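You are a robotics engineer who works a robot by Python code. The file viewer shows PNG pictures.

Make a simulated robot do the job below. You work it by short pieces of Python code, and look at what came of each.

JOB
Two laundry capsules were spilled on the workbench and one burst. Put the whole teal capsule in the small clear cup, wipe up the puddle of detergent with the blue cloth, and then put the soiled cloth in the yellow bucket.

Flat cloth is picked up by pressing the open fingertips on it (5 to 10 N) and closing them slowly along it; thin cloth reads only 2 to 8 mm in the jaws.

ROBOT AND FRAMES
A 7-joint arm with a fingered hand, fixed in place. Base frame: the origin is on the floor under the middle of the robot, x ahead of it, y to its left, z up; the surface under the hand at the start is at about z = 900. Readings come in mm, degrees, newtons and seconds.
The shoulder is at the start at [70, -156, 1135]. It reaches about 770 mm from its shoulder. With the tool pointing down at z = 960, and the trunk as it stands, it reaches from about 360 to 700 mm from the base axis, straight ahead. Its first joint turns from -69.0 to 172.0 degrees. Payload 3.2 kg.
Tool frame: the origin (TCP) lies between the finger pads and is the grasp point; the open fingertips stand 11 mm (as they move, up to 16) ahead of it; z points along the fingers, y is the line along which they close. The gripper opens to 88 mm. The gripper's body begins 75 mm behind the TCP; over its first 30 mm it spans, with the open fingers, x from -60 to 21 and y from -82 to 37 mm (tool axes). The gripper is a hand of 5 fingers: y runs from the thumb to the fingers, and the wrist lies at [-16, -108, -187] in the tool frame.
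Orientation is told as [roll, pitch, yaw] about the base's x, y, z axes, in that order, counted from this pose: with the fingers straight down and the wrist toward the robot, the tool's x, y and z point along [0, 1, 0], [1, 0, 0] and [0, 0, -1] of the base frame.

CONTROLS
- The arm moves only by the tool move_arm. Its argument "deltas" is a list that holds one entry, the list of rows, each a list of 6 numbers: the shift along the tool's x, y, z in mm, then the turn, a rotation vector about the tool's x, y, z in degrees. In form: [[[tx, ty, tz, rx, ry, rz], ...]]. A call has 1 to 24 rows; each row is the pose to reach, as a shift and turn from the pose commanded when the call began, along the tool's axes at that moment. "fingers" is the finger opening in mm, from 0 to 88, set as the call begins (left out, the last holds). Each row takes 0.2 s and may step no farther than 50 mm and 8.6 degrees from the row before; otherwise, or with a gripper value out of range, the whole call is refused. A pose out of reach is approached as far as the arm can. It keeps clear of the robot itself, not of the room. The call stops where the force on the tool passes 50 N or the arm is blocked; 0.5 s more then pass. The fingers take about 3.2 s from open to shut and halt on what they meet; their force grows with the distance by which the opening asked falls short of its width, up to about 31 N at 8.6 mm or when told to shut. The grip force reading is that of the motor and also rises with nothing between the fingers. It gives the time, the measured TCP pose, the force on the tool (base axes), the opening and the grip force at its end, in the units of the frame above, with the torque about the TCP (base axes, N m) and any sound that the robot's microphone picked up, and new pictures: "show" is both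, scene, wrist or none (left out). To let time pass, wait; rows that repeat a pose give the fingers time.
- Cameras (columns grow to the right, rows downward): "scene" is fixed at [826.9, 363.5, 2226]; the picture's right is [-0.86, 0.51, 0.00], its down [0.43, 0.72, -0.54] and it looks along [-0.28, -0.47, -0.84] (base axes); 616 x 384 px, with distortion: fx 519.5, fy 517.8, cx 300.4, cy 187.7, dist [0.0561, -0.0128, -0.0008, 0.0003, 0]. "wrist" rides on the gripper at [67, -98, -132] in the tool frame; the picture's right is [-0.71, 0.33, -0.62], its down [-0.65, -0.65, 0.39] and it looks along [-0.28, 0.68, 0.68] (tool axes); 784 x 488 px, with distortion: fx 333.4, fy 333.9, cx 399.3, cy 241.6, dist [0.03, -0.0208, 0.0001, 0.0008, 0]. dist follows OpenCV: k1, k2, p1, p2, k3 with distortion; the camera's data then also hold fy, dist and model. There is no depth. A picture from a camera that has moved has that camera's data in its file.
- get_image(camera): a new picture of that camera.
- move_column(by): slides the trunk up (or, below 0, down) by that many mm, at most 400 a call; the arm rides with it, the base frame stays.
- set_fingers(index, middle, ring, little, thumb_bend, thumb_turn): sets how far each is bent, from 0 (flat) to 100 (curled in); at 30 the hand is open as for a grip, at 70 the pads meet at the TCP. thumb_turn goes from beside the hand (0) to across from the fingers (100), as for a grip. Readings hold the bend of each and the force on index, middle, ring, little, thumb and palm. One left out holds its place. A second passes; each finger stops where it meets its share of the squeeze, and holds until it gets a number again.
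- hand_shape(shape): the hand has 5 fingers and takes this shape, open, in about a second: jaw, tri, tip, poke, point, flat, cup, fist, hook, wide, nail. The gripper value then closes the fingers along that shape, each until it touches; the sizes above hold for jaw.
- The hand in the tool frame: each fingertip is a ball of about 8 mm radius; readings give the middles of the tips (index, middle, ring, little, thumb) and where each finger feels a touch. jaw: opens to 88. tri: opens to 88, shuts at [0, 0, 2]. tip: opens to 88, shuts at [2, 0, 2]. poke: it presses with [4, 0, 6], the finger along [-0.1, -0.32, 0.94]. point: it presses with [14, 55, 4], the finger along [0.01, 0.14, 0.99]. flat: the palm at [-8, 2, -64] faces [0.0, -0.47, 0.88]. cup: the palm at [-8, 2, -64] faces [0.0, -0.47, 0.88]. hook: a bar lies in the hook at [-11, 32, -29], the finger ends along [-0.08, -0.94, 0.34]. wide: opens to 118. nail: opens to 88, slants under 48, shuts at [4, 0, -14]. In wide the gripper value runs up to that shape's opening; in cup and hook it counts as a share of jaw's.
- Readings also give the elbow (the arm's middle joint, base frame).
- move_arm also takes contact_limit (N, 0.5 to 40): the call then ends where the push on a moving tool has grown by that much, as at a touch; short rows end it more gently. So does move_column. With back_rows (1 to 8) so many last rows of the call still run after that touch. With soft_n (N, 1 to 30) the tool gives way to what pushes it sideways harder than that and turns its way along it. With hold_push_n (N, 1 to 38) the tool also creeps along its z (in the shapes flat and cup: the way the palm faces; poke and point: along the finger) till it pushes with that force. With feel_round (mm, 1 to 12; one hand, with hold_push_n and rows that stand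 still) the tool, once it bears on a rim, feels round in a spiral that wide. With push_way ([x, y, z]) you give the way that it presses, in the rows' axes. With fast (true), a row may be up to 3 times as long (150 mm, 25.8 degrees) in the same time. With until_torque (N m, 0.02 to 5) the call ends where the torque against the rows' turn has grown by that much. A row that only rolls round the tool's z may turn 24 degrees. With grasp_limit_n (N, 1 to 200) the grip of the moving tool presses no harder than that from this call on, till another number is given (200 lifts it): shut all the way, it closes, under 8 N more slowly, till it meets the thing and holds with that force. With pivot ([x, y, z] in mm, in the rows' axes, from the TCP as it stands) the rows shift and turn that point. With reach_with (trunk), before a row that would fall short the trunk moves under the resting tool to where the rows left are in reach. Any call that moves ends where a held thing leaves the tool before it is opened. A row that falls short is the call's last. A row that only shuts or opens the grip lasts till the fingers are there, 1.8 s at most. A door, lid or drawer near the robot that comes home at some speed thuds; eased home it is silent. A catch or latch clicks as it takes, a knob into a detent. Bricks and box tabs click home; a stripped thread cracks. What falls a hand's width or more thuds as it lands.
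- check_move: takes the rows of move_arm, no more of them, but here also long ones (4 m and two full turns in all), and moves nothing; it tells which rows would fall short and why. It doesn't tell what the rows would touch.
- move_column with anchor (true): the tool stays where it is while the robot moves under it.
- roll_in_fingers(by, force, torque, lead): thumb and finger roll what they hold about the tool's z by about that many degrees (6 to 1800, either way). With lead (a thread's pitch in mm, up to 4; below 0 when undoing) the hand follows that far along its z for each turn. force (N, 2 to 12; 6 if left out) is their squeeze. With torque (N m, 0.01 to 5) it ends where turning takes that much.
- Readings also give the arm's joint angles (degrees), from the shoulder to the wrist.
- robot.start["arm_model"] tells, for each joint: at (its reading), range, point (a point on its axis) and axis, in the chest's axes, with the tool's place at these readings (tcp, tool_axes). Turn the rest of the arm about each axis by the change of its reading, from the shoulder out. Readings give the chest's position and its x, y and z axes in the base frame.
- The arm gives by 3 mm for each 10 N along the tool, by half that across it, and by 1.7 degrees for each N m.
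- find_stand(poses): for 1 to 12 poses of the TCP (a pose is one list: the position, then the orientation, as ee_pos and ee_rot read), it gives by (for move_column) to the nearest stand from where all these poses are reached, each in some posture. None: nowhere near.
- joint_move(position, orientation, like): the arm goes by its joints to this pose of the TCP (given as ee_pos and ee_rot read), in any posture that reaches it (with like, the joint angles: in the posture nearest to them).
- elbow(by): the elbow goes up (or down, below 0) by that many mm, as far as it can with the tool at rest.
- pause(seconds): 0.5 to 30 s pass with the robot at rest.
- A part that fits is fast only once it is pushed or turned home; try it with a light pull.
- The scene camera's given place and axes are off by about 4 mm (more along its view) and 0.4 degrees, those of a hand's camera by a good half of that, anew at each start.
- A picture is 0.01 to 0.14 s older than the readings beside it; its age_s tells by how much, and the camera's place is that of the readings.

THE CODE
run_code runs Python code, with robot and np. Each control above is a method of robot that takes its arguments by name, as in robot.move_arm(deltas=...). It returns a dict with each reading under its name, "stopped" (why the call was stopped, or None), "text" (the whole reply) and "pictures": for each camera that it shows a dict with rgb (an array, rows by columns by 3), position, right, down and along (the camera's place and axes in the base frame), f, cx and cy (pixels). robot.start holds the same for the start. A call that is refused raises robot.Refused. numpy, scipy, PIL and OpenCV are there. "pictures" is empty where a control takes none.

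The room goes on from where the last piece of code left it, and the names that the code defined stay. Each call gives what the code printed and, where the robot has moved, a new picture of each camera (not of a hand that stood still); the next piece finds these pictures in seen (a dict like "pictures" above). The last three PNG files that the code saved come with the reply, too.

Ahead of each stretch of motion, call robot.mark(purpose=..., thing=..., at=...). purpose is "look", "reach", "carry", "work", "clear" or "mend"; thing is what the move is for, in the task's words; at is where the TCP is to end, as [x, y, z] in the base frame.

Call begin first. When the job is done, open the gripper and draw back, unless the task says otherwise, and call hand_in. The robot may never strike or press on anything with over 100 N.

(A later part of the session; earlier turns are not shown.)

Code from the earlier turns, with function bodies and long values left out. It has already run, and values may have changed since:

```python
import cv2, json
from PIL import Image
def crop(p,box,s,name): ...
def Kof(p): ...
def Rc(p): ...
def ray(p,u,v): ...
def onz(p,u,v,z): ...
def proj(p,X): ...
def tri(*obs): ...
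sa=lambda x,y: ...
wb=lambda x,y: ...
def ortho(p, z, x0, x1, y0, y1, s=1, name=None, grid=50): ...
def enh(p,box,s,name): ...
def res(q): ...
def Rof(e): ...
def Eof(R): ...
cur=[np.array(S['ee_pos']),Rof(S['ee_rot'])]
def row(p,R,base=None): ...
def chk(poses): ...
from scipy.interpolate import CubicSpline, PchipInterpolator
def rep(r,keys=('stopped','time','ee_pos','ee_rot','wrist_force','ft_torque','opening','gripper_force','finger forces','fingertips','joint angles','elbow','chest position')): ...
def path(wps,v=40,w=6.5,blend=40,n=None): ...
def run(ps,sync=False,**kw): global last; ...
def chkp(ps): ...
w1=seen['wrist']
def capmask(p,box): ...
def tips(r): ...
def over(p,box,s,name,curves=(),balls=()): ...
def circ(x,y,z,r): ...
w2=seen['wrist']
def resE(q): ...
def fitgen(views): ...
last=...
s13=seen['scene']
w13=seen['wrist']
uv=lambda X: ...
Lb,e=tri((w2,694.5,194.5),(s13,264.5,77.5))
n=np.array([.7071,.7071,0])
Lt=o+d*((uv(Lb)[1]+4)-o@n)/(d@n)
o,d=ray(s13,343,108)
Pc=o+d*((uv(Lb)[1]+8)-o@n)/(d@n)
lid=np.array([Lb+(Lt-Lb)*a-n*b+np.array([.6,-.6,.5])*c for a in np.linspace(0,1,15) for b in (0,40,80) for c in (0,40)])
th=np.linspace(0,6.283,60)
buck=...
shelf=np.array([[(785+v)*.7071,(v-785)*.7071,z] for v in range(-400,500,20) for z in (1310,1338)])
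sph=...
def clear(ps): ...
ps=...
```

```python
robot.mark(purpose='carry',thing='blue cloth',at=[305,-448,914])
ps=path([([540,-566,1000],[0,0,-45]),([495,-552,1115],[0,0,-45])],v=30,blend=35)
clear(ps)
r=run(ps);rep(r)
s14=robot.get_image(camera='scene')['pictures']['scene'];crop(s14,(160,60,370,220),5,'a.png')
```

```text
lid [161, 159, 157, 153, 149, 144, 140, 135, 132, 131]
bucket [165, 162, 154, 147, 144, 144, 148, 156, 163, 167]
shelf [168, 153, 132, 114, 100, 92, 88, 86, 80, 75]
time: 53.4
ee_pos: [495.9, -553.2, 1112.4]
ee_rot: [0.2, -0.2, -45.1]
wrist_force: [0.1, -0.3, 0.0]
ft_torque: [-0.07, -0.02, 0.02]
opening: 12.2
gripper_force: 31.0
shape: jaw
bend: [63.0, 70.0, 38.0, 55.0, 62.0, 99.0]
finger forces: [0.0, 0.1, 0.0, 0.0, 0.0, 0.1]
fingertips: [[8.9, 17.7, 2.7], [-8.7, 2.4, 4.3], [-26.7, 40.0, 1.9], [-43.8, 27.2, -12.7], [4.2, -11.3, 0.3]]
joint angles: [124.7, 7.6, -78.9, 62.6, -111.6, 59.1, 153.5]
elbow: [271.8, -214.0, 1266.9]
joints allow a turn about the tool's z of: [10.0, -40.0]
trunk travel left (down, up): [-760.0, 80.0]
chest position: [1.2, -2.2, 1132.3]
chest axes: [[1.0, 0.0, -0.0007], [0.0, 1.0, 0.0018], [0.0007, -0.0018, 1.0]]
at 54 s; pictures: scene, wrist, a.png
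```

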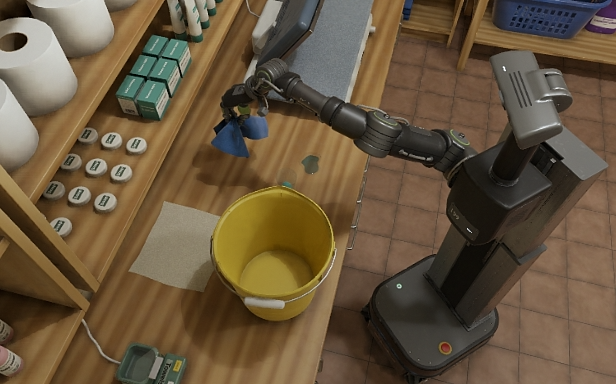

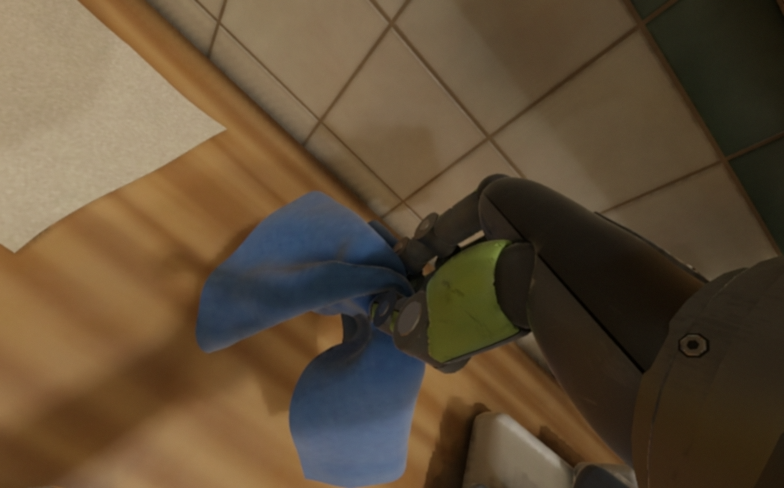

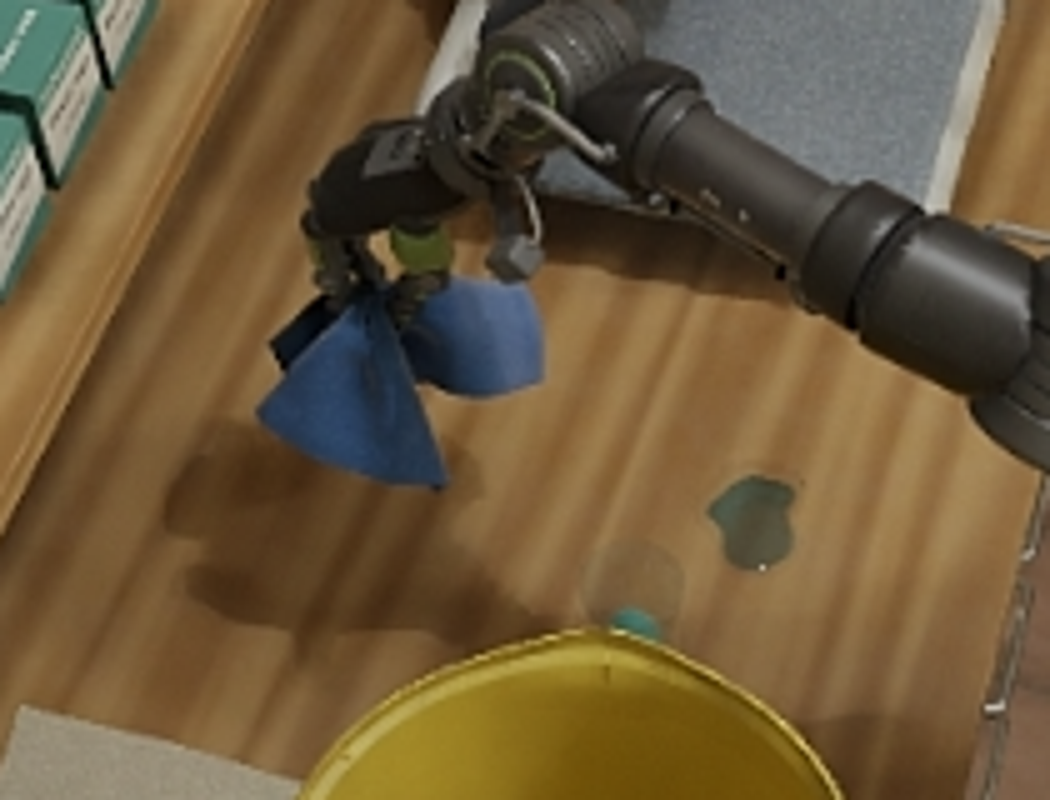

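```python
w14=robot.get_image(camera='wrist')['pictures']['wrist']
def fix(s):
    s=dict(s);s['position']=np.array(s['position'])+[2.4,-8.5,0];return s
sf=fix(s14);P=np.array(last['ee_pos']);Rm=Rof(last['ee_rot'])
for a,b in(((211.3,142),(316,191)),((248.3,157.3),(205,351)),((268,135.6),(305,478)),((265.3,116.3),(402,477)),((214,129),(378,221))):
    X,e=tri((sf,*a),(w14,*b));print(X,Rm.T@(X-P),e)
ortho(sf,900,200,600,-700,-330,2.5,'a.png');
```

```text
[ 581.7 -545.1 1075.5] [66.4 54.7 37.3] [np.float64(0.3), np.float64(0.3)]
[ 501.9 -485.  1018.2] [ 52.  -44.4  94.2] [np.float64(0.6), np.float64(0.6)]
[ 412.8 -533.5 1008.8] [-45.4 -73.  103.2] [np.float64(1.1), np.float64(1.1)]
[ 371.5 -627.4  978.4] [-141.   -35.7  133.4] [np.float64(0.4), np.float64(0.4)]
[ 556.4 -579.6 1084.4] [24.1 61.3 28.3] [np.float64(2.2), np.float64(2.2)]
at 56 s; pictures: a.png
```

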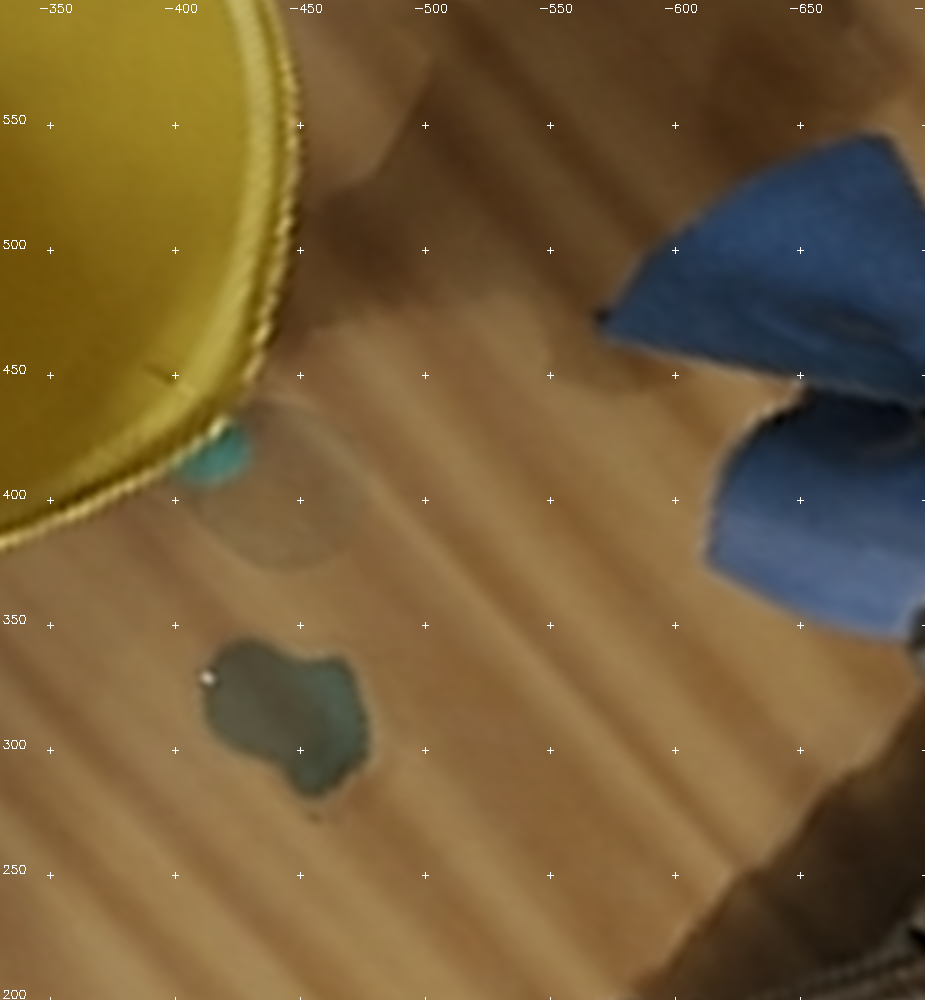

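```python
ps=path([([350,-492,1125],[0,0,-32]),([250,-435,1062],[0,0,-10])],v=30,blend=45)
clear(ps);t=chkp(ps);print(t)
if 'would fall short' not in t:
    r=run(ps);rep(r)
    s15=fix(robot.get_image(camera='scene')['pictures']['scene']);crop(s15,(230,60,410,220),5,'a.png')
    w15=robot.get_image(camera='wrist')['pictures']['wrist']
```

```text
lid [126, 116, 104, 93, 86, 84, 84, 86, 92, 101, 110, 114]
bucket [168, 172, 180, 191, 205, 219, 235, 250, 256, 259, 262, 264]
shelf [78, 87, 101, 119, 139, 160, 182, 208, 235, 263, 281, 290]
every row is in reach
fingertips at the last pose, as now bent (base frame): [[269.0, -430.0, 1057.0], [252.0, -445.0, 1054.0], [286.0, -469.0, 1057.0], [270.0, -484.0, 1071.0], [241.0, -430.0, 1059.0]]
time: 58.8
ee_pos: [250.0, -434.9, 1059.6]
ee_rot: [0.3, -0.5, -10.0]
wrist_force: [0.2, -0.8, -0.6]
ft_torque: [-0.01, -0.03, -0.01]
opening: 10.9
gripper_force: 31.2
shape: jaw
bend: [62.0, 70.0, 38.0, 55.0, 63.0, 98.0]
finger forces: [0.1, 0.0, 0.0, 0.1, 0.0, 0.0]
fingertips: [[6.9, 16.7, 2.6], [-8.7, 2.4, 4.3], [-26.7, 40.0, 1.9], [-43.9, 27.0, -11.7], [6.3, -8.8, -0.6]]
joint angles: [152.5, -7.4, -87.9, 125.4, -109.1, 71.5, 72.4]
elbow: [185.8, -152.8, 1357.2]
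joints allow a turn about the tool's z of: [20.0, -210.0]
trunk travel left (down, up): [-760.0, 80.0]
chest position: [-0.3, -1.9, 1134.7]
chest axes: [[1.0, 0.0, 0.0002], [0.0, 1.0, 0.0015], [-0.0002, -0.0015, 1.0]]
at 59 s; pictures: scene, wrist, a.png
```

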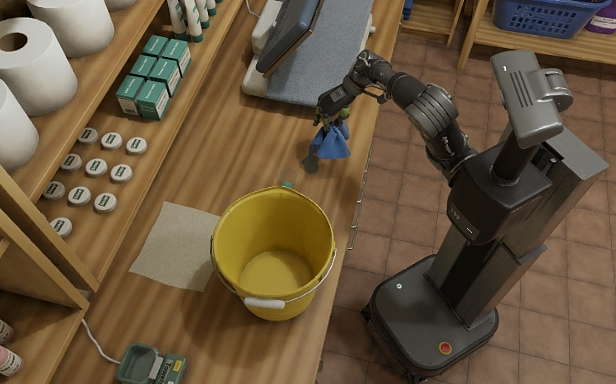

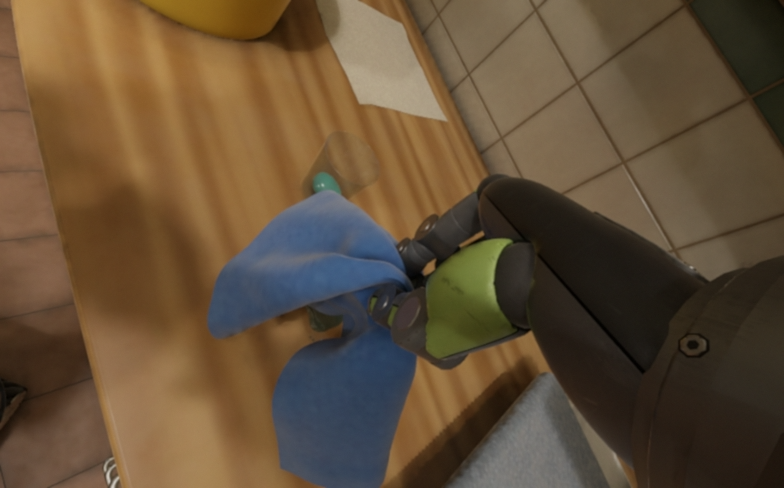

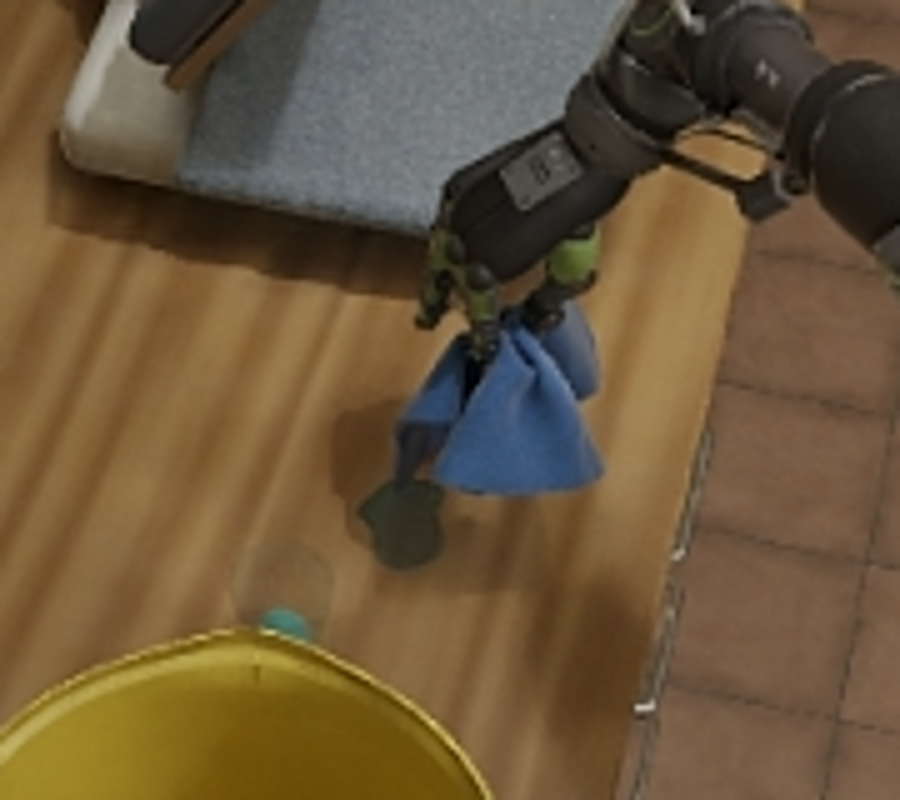

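```python
ps=path([([228,-438,1010],[0,0,-8]),([248,-446,965],[0,0,-6]),([285,-452,935],[0,0,-5])],v=20,blend=20)
clear(ps);t=chkp(ps);print(t)
if 'would fall short' not in t:
    r=run(ps);rep(r)
    s16=fix(robot.get_image(camera='scene')['pictures']['scene']);crop(s16,(230,80,410,220),6,'a.png')
    w16=robot.get_image(camera='wrist')['pictures']['wrist'];ortho(w16,910,130,500,-620,-280,2.5,'b.png');
```

```text
lid [115, 118, 125, 129, 131, 131, 131, 129, 128, 127]
bucket [267, 273, 282, 290, 294, 293, 288, 281, 277, 275]
shelf [294, 303, 316, 327, 333, 337, 333, 327, 323, 322]
every row is in reach
fingertips at the last pose, as now bent (base frame): [[304.0, -446.0, 929.0], [287.0, -461.0, 927.0], [324.0, -482.0, 930.0], [309.0, -498.0, 944.0], [278.0, -445.0, 933.0]]
time: 62.6
ee_pos: [285.6, -450.1, 932.9]
ee_rot: [0.2, 0.0, -5.0]
wrist_force: [-0.1, 0.3, 0.6]
ft_torque: [-0.02, -0.03, -0.06]
opening: 10.8
gripper_force: 30.9
shape: jaw
bend: [62.0, 70.0, 38.0, 55.0, 63.0, 97.0]
finger forces: [0.1, 0.1, 0.1, 0.0, 0.1, 0.0]
fingertips: [[6.9, 16.7, 2.6], [-8.7, 2.4, 4.3], [-26.7, 40.0, 1.9], [-43.1, 26.9, -13.1], [7.5, -9.6, -0.5]]
joint angles: [144.2, 11.8, -71.3, 122.0, -91.3, 60.2, 52.8]
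elbow: [214.4, -234.9, 1323.9]
joints allow a turn about the tool's z of: [260.0, -290.0]
trunk travel left (down, up): [-760.0, 80.0]
chest position: [0.0, -2.1, 1134.2]
chest axes: [[1.0, 0.0, -0.0001], [0.0, 1.0, 0.0017], [0.0001, -0.0017, 1.0]]
at 63 s; pictures: scene, wrist, a.png, b.png
```

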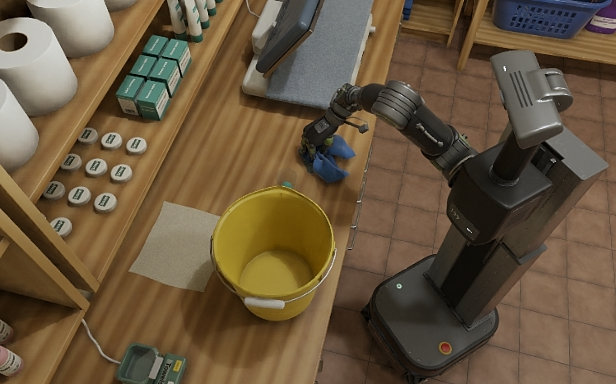

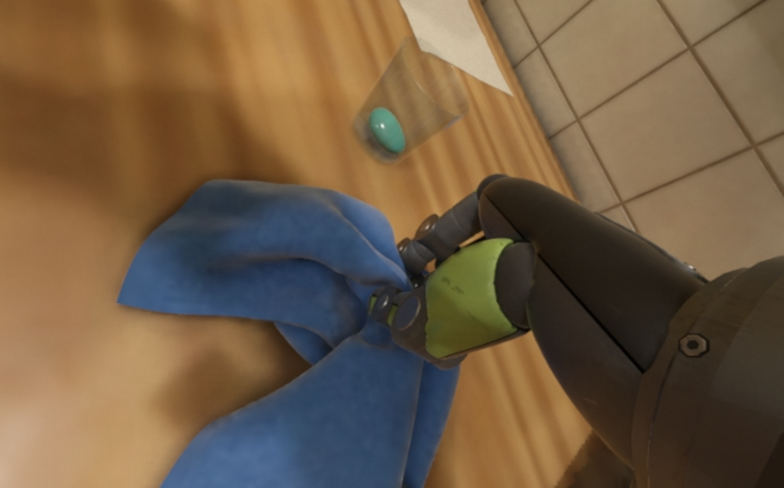

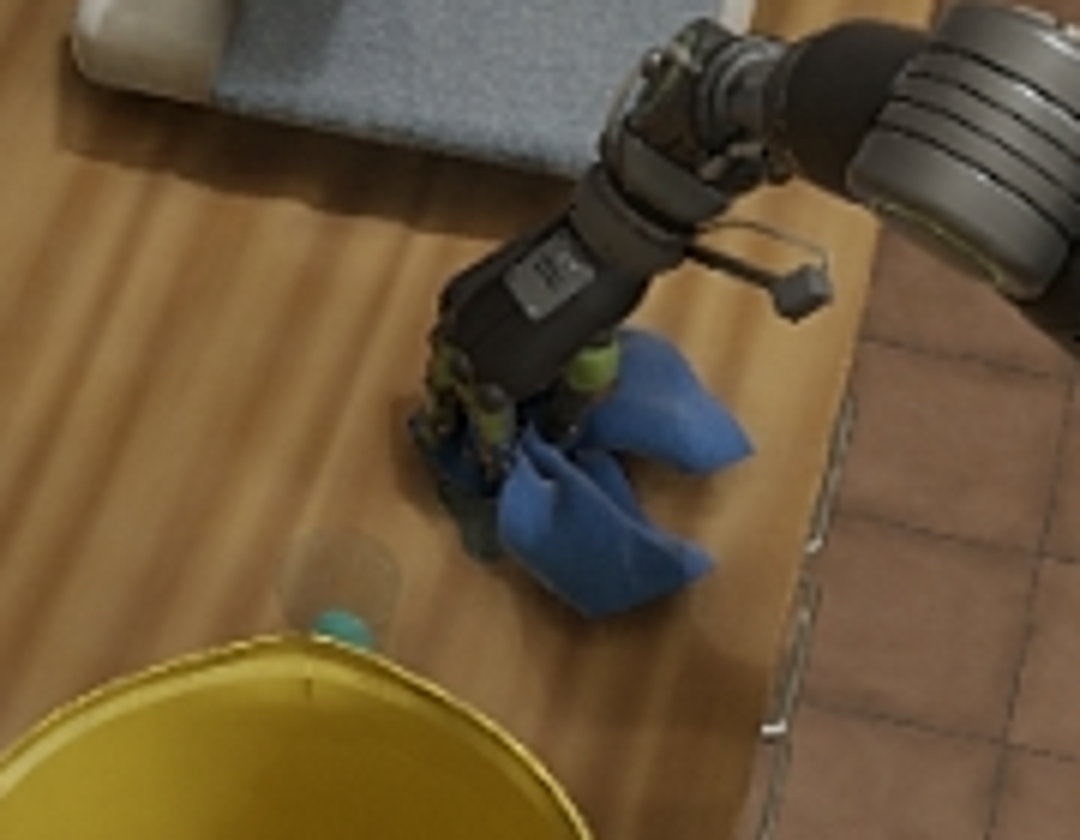

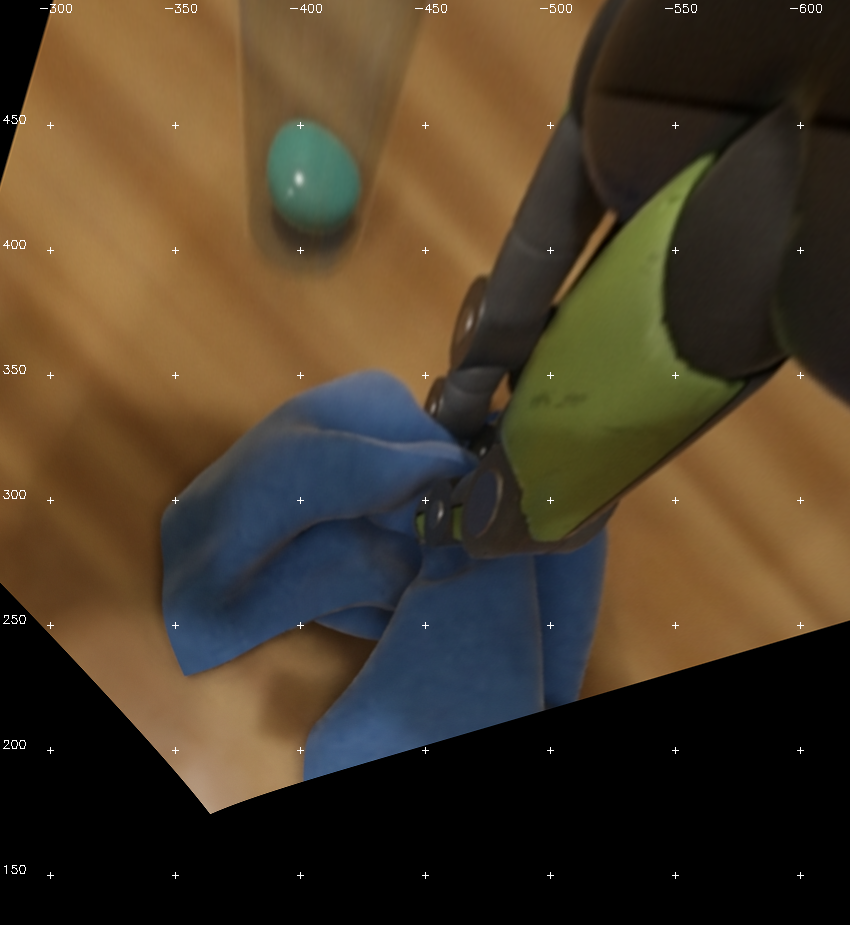

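```python
robot.mark(purpose='work',thing='puddle of detergent',at=[334,-436,915])
R=cur[1]
r=run([(np.array([285-k*.8,-452-k*1.2,z]),R) for k,z in enumerate((930,926,922,919,916,913,910))],contact_limit=4);rep(r)
def wipe(pts,n=24,e=None):
    P=np.array([cur[0][:2]]+pts,float);s=np.r_[0,np.cumsum(np.linalg.norm(np.diff(P,axis=0),axis=1)**.7)]
    f=PchipInterpolator(s,P);R=Rof(e) if e is not None else cur[1]
    return [(np.r_[f(t),cur[0][2]],R) for t in np.linspace(0,s[-1],n+1)[1:]]
ps=[(cur[0],cur[1])]+wipe([(292,-422),(304,-476),(316,-418),(332,-472),(334,-436)],23,[0,0,-5])
r=run(ps,hold_push_n=5,sync=True);rep(r)
s17=fix(robot.get_image(camera='scene')['pictures']['scene']);crop(s17,(230,80,410,220),6,'a.png')
w17=robot.get_image(camera='wrist')['pictures']['wrist'];ortho(w17,900,130,500,-620,-280,2.5,'b.png');
```

```text
time: 64.8
ee_pos: [284.5, -453.3, 920.5]
ee_rot: [0.3, -0.1, -4.9]
wrist_force: [-0.3, 0.3, 2.0]
ft_torque: [-0.01, -0.03, -0.05]
opening: 10.9
gripper_force: 30.6
shape: jaw
bend: [62.0, 70.0, 38.0, 55.0, 63.0, 97.0]
finger forces: [0.1, 0.0, 0.0, 0.0, 0.0, 0.0]
fingertips: [[6.9, 16.7, 2.6], [-8.7, 2.4, 4.3], [-26.7, 40.0, 1.9], [-43.1, 26.9, -13.1], [7.5, -9.6, -0.5]]
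joint angles: [143.4, 14.3, -70.7, 121.1, -90.2, 60.0, 51.0]
elbow: [216.2, -244.9, 1317.0]
joints allow a turn about the tool's z of: [260.0, -290.0]
trunk travel left (down, up): [-759.0, 81.0]
chest position: [-0.2, -1.7, 1134.2]
chest axes: [[1.0, -0.0001, 0.0001], [0.0001, 1.0, 0.0013], [-0.0001, -0.0013, 1.0]]
stopped in row 5: the force on the tool changed by as much as was asked; the commanded pose now lies on the row's line, as far along as the tool got
time: 70.1
ee_pos: [333.4, -437.6, 919.2]
ee_rot: [-0.1, -0.2, -5.2]
wrist_force: [-0.5, -1.5, 4.5]
ft_torque: [-0.03, -0.09, -0.03]
opening: 10.9
gripper_force: 31.6
shape: jaw
bend: [62.0, 70.0, 38.0, 55.0, 63.0, 97.0]
finger forces: [0.0, 0.1, 0.0, 0.0, 0.0, 0.1]
fingertips: [[6.9, 16.7, 2.6], [-8.7, 2.4, 4.3], [-26.7, 40.0, 1.9], [-43.1, 26.9, -13.1], [7.5, -9.6, -0.5]]
joint angles: [140.8, 9.0, -63.2, 120.3, -85.1, 55.8, 56.0]
elbow: [235.1, -219.7, 1313.1]
joints allow a turn about the tool's z of: [240.0, -300.0]
trunk travel left (down, up): [-759.0, 81.0]
chest position: [-0.1, -1.5, 1134.2]
chest axes: [[1.0, 0.0, 0.0], [0.0, 1.0, 0.001], [0.0, -0.001, 1.0]]
at 71 s; pictures: scene, wrist, a.png, b.png
```

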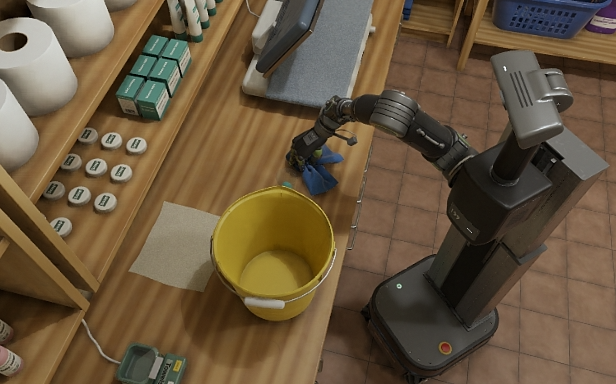

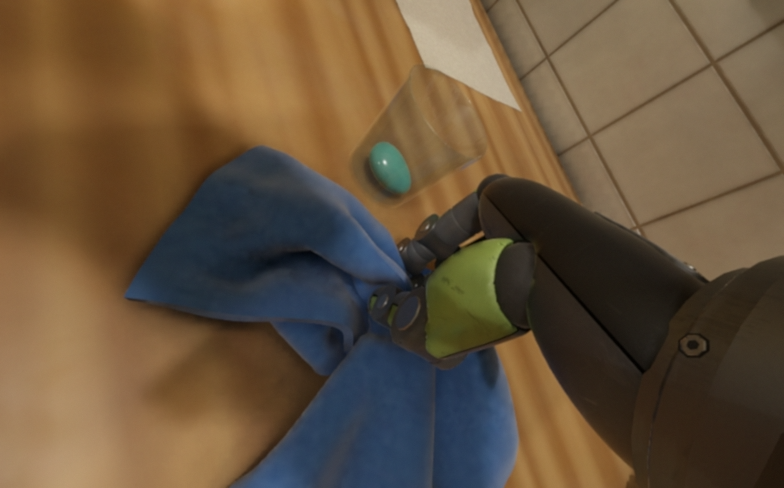

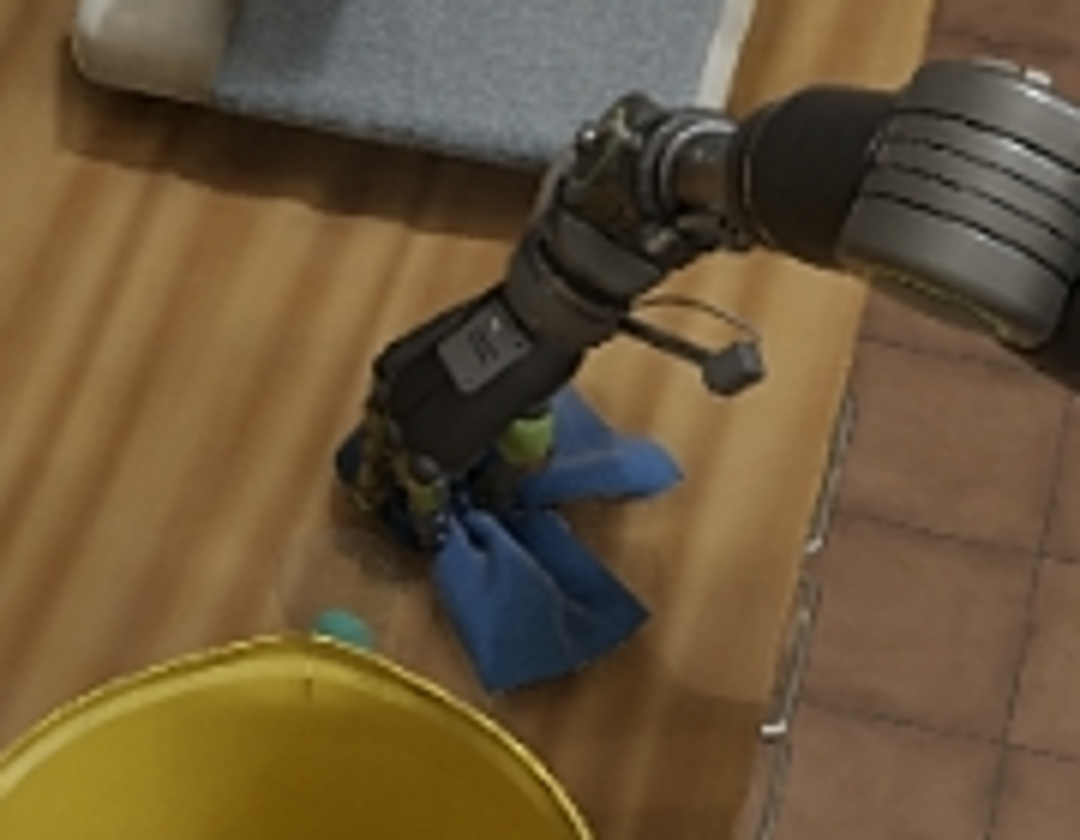

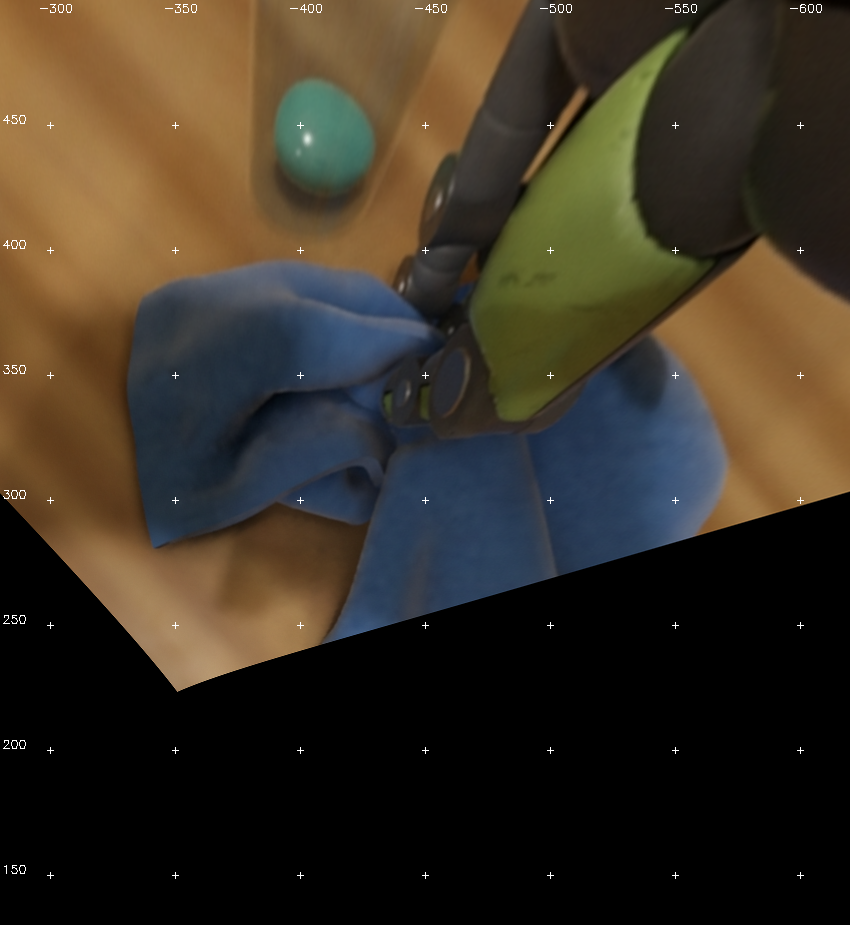

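```python
robot.mark(purpose='work',thing='puddle of detergent',at=[258,-455,919])
ps=wipe([(324,-416),(314,-470),(298,-418),(282,-470),(268,-436),(256,-455)],24,[0,0,-5])
r=run(ps,hold_push_n=5,sync=True);rep(r)
s18=fix(robot.get_image(camera='scene')['pictures']['scene']);crop(s18,(230,80,410,220),6,'a.png')
w18=robot.get_image(camera='wrist')['pictures']['wrist'];ortho(w18,900,130,500,-620,-280,2.5,'b.png');
```

```text
time: 76.0
ee_pos: [257.7, -453.2, 919.1]
ee_rot: [0.2, -0.1, -4.7]
wrist_force: [1.7, 1.9, 5.0]
ft_torque: [-0.01, -0.04, -0.03]
opening: 10.9
gripper_force: 31.1
shape: jaw
bend: [62.0, 70.0, 38.0, 55.0, 63.0, 97.0]
finger forces: [0.0, 0.1, 0.0, 0.1, 0.0, 0.1]
fingertips: [[6.9, 16.7, 2.6], [-8.7, 2.4, 4.3], [-26.7, 40.0, 1.9], [-43.1, 26.9, -13.1], [7.5, -9.6, -0.5]]
joint angles: [141.6, 15.4, -74.7, 123.0, -89.6, 64.5, 46.7]
elbow: [217.9, -249.8, 1307.4]
joints allow a turn about the tool's z of: [260.0, -290.0]
trunk travel left (down, up): [-759.0, 81.0]
chest position: [-1.0, -1.7, 1134.2]
chest axes: [[1.0, 0.0001, 0.0001], [-0.0001, 1.0, 0.0008], [-0.0001, -0.0008, 1.0]]
at 77 s; pictures: scene, wrist, a.png, b.png
```

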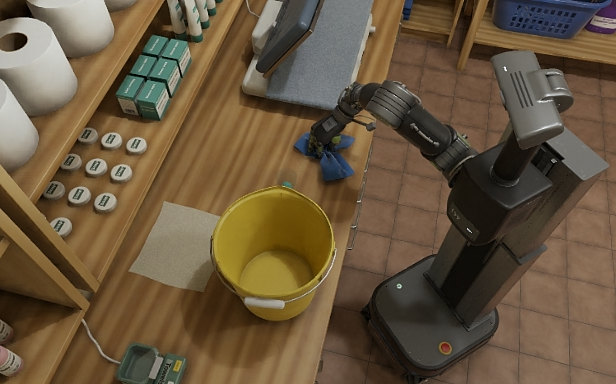

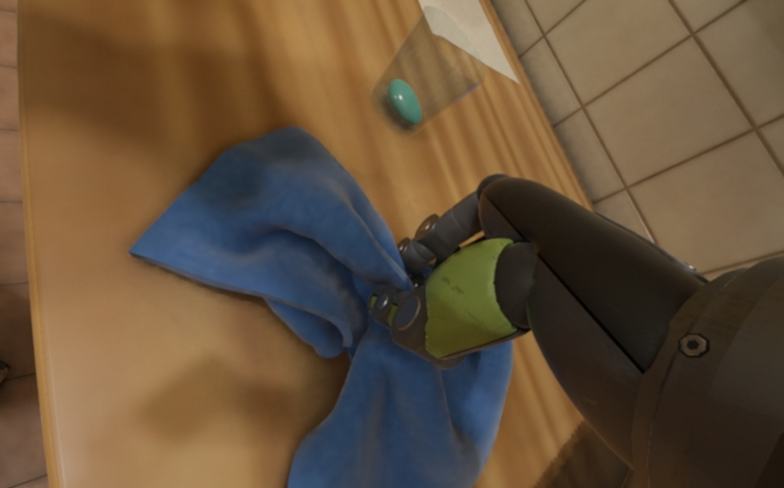

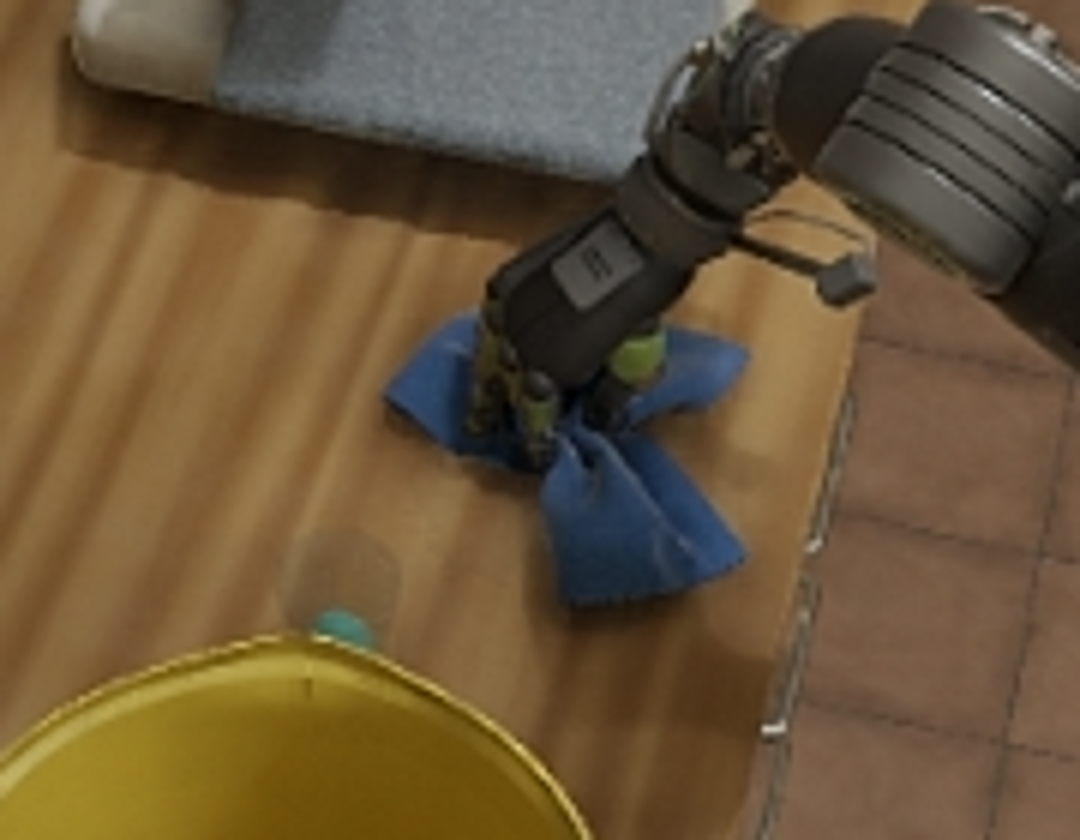

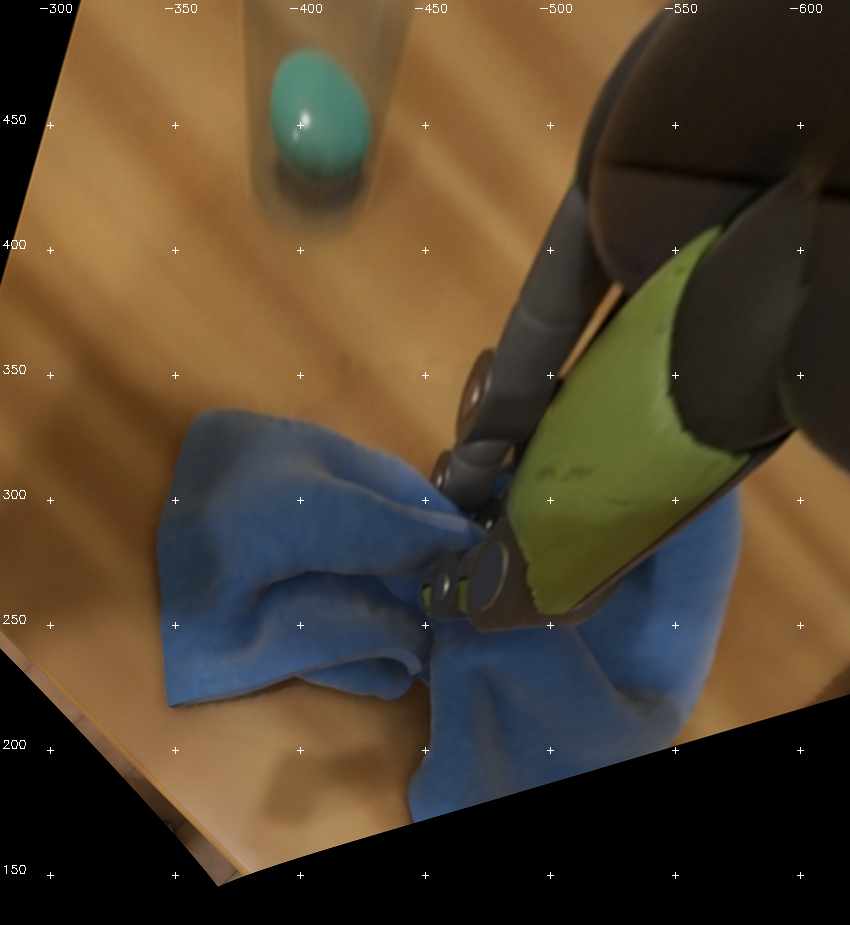

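```python
for yaw,pit,roll in((0,-12,0),(20,-12,0),(35,-12,0),(20,-20,0),(50,-10,0)):
    Rz=Rof([0,0,yaw]);c=np.array([597,-144,0])+Rz@np.array([25,10,0])
    ps=path([([275,-435,1100],[0,0,-5]),([370,-310,1335],[roll,pit/2,yaw/2]),([c[0]-10,c[1],1335],[roll,pit,yaw]),([c[0],c[1],1200],[roll,pit/2,yaw]),([c[0],c[1],1090],[0,0,yaw])],v=45)
    print(yaw,pit,len(ps),chkp(ps)[:330])
a=ortho(w18,900,280,420,-490,-350,5).astype(float)
Image.fromarray(np.clip((a-[160,115,65])*3+128,0,255).astype(np.uint8)).save('a.png')
```

```text
0 -12 25 would fall short: row 6, 7, 8, 9, 10, 11, 12, 13 (row 6: the arm would meet the robot's body; short by 28.0 mm and 1.0 degrees; another posture of the arm reaches the last pose; with reach_with the robot looks for a place from which the rows are in reach)
fingertips at the last pose, as now bent (base frame): [[625.0, -113.0, 10
20 -12 25 every row is in reach
fingertips at the last pose, as now bent (base frame): [[612.0, -106.0, 1083.0], [604.0, -127.0, 1081.0], [645.0, -131.0, 1084.0], [639.0, -151.0, 1099.0], [588.0, -116.0, 1087.0]]
35 -12 25 every row is in reach
fingertips at the last pose, as now bent (base frame): [[601.0, -103.0, 1083.0], [598.0, -126.0, 1081.0], [640.0, -119.0, 1084.0], [639.0, -140.0, 1099.0], [580.0, -119.0, 1087.0]]
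20 -20 25 would fall short: row 7, 8, 9, 10, 11, 12, 13 (row 7: the arm would meet the robot's body; short by 37.0 mm and 2.0 degrees; another posture of the arm reaches the last pose; with reach_with the robot looks for a place from which the rows are in reach)
fingertips at the last pose, as now bent (base frame): [[612.0, -106.0, 1083.
50 -10 24 would fall short: row 18 (row 18: the arm is stretched; short by 11.0 mm and 1.0 degrees; another posture of the arm reaches the last pose; with reach_with the robot looks for a place from which the rows are in reach)
fingertips at the last pose, as now bent (base frame): [[590.0, -104.0, 1083.0], [593.0, -126.0, 1081.0], [632.0
at 77 s; pictures: scene, wrist, a.png
```

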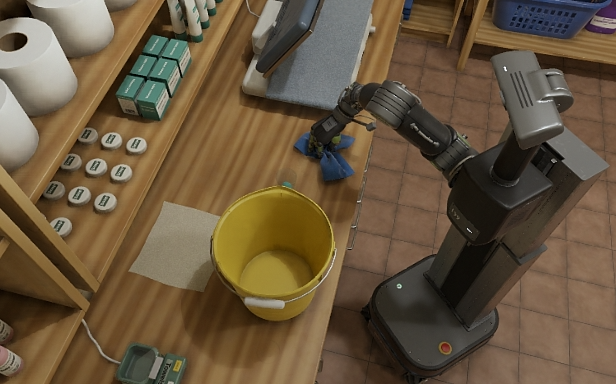

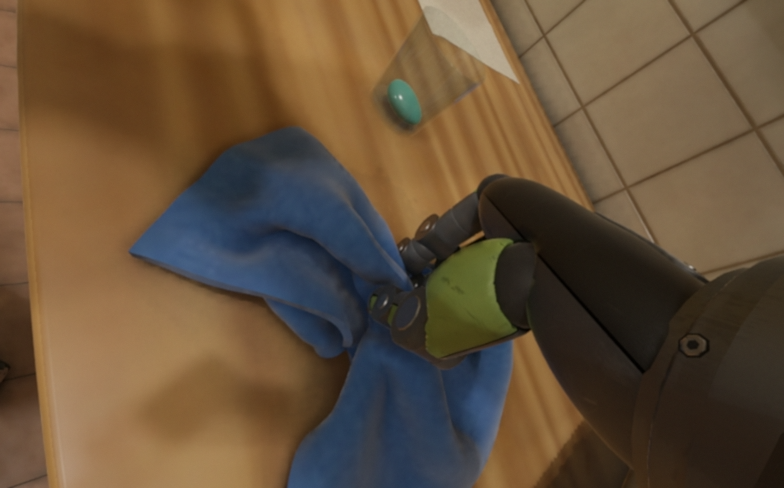

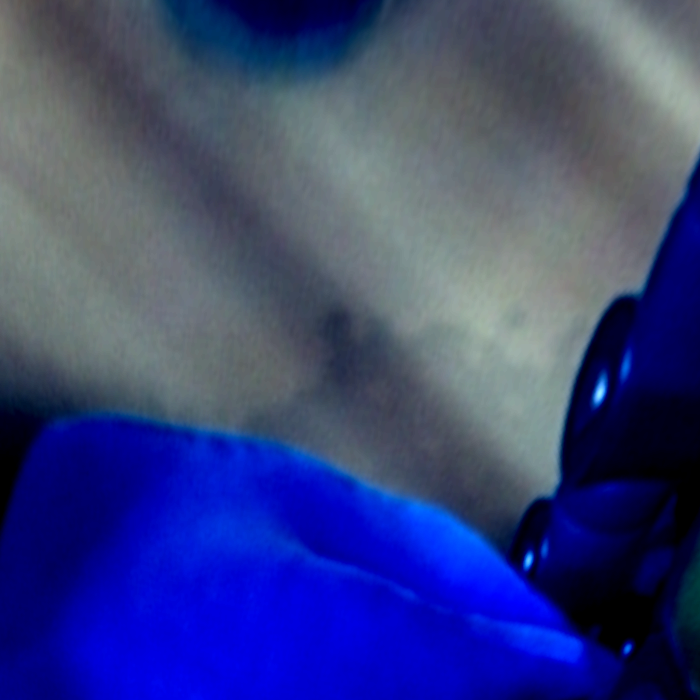

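```python
robot.mark(purpose='carry',thing='soiled blue cloth',at=[595,-120,1090])
ps=path([([258,-448,1030],[0,0,-5]),([275,-420,1130],[0,-1,-2])],v=32,blend=30)
clear(ps)
r=run(ps);rep(r)
ss_=[robot.get_image(camera='scene')['pictures']['scene'] for _ in range(3)]
s19=fix(ss_[-1]);s19['rgb']=np.mean([s['rgb'] for s in ss_],0);crop(s19,(230,80,410,220),6,'a.png')
w19=robot.get_image(camera='wrist')['pictures']['wrist'];ortho(w19,900,130,500,-620,-280,2.5,'b.png');
```

```text
lid [142, 131, 114, 100, 93, 92, 98, 105, 109]
bucket [294, 290, 286, 277, 263, 249, 236, 230, 227]
shelf [340, 331, 320, 304, 287, 274, 262, 253, 249]
time: 78.9
ee_pos: [275.4, -420.5, 1127.4]
ee_rot: [-0.1, -0.6, -2.2]
wrist_force: [0.6, -0.3, -0.6]
ft_torque: [-0.02, -0.04, -0.06]
opening: 10.9
gripper_force: 30.6
shape: jaw
bend: [62.0, 70.0, 38.0, 55.0, 63.0, 97.0]
finger forces: [0.1, 0.0, 0.1, 0.0, 0.0, 0.0]
fingertips: [[6.9, 16.7, 2.6], [-8.7, 2.4, 4.3], [-26.7, 40.0, 1.9], [-43.1, 26.9, -13.1], [7.2, -9.2, -0.4]]
joint angles: [148.2, -12.5, -92.6, 116.5, -110.8, 85.7, 77.6]
elbow: [200.9, -130.3, 1345.6]
joints allow a turn about the tool's z of: [10.0, -110.0]
trunk travel left (down, up): [-759.0, 81.0]
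chest position: [0.2, -1.0, 1133.9]
chest axes: [[1.0, 0.0, -0.0001], [0.0, 1.0, 0.0015], [0.0001, -0.0015, 1.0]]
at 80 s; pictures: scene, wrist, a.png, b.png
```

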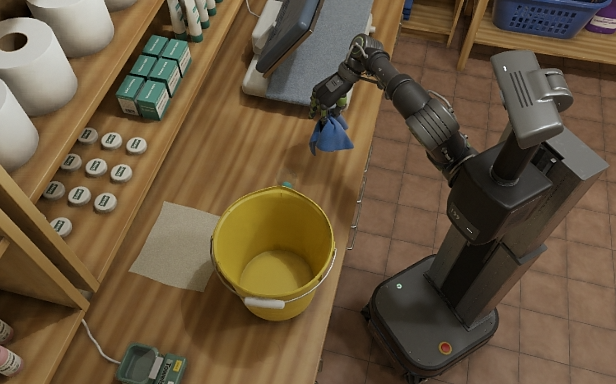

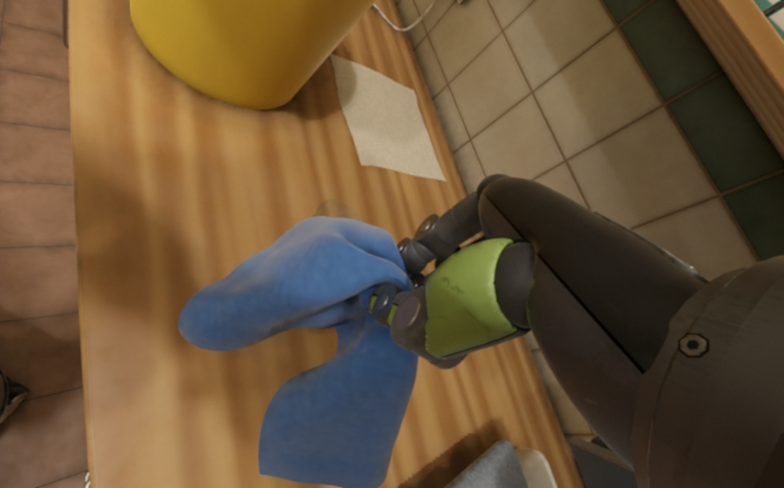

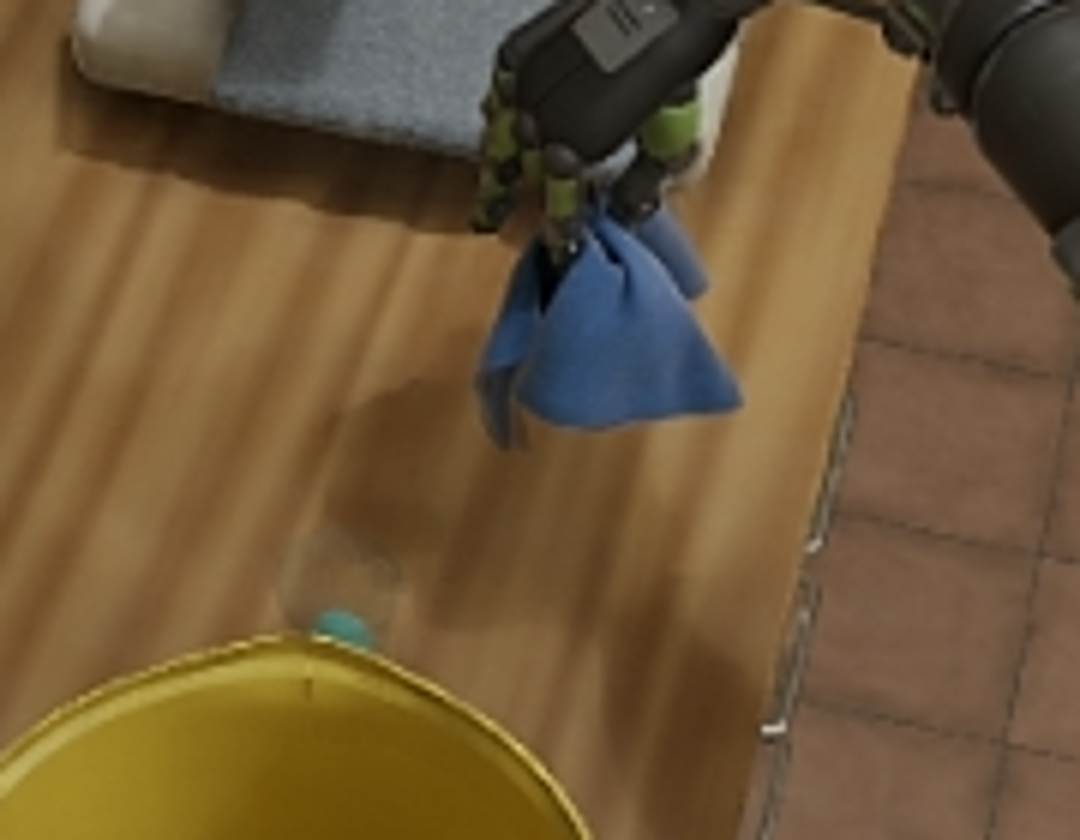

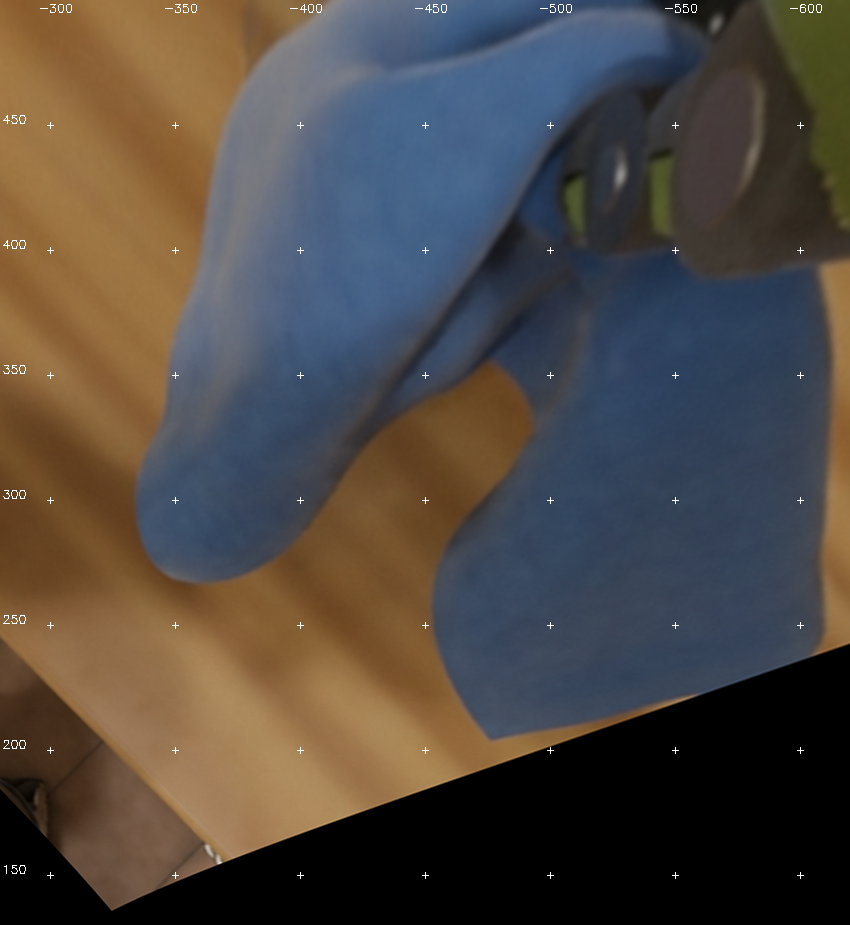

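```python
def gr(p,s=3,bl=3):
    a=cv2.GaussianBlur(ortho(p,900,170,420,-580,-330,s).astype(float),(0,0),bl);return a,a[...,1]/a[...,0]
rows_=[]
for lst in((fix(s14),s19),(w1,w19)):
    ims=[]
    for p in lst:
        a,g=gr(p,1.6,1.2);m=np.median(g[g<.85]);ims+= [np.clip(a*1.3,0,255),np.dstack([np.clip((g-m)*900+110,0,255)]*3)]
        print(m,[round(g[int((420-x)*1.6),int((-330-y)*1.6)],3) for x,y in((320,-440),(300,-455),(330,-465),(280,-440),(250,-420))])
    rows_.append(np.hstack(ims))
Image.fromarray(np.vstack(rows_).astype(np.uint8)).save('a.png')
```

```text
0.7727900419644163 [np.float64(0.914), np.float64(0.995), np.float64(1.096), np.float64(0.812), np.float64(0.741)]
0.73654432214386 [np.float64(0.686), np.float64(0.679), np.float64(0.739), np.float64(0.738), np.float64(0.685)]
0.7236788020652796 [np.float64(0.856), np.float64(0.847), np.float64(0.94), np.float64(0.763), np.float64(0.696)]
code40:3: RuntimeWarning: invalid value encountered in divide
  a=cv2.GaussianBlur(ortho(p,900,170,420,-580,-330,s).astype(float),(0,0),bl);return a,a[...,1]/a[...,0]
0.7314283353634211 [np.float64(0.662), np.float64(0.656), np.float64(0.71), np.float64(0.709), np.float64(0.658)]
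code40:11: RuntimeWarning: invalid value encountered in cast
  Image.fromarray(np.vstack(rows_).astype(np.uint8)).save('a.png')
at 80 s; pictures: a.png
```

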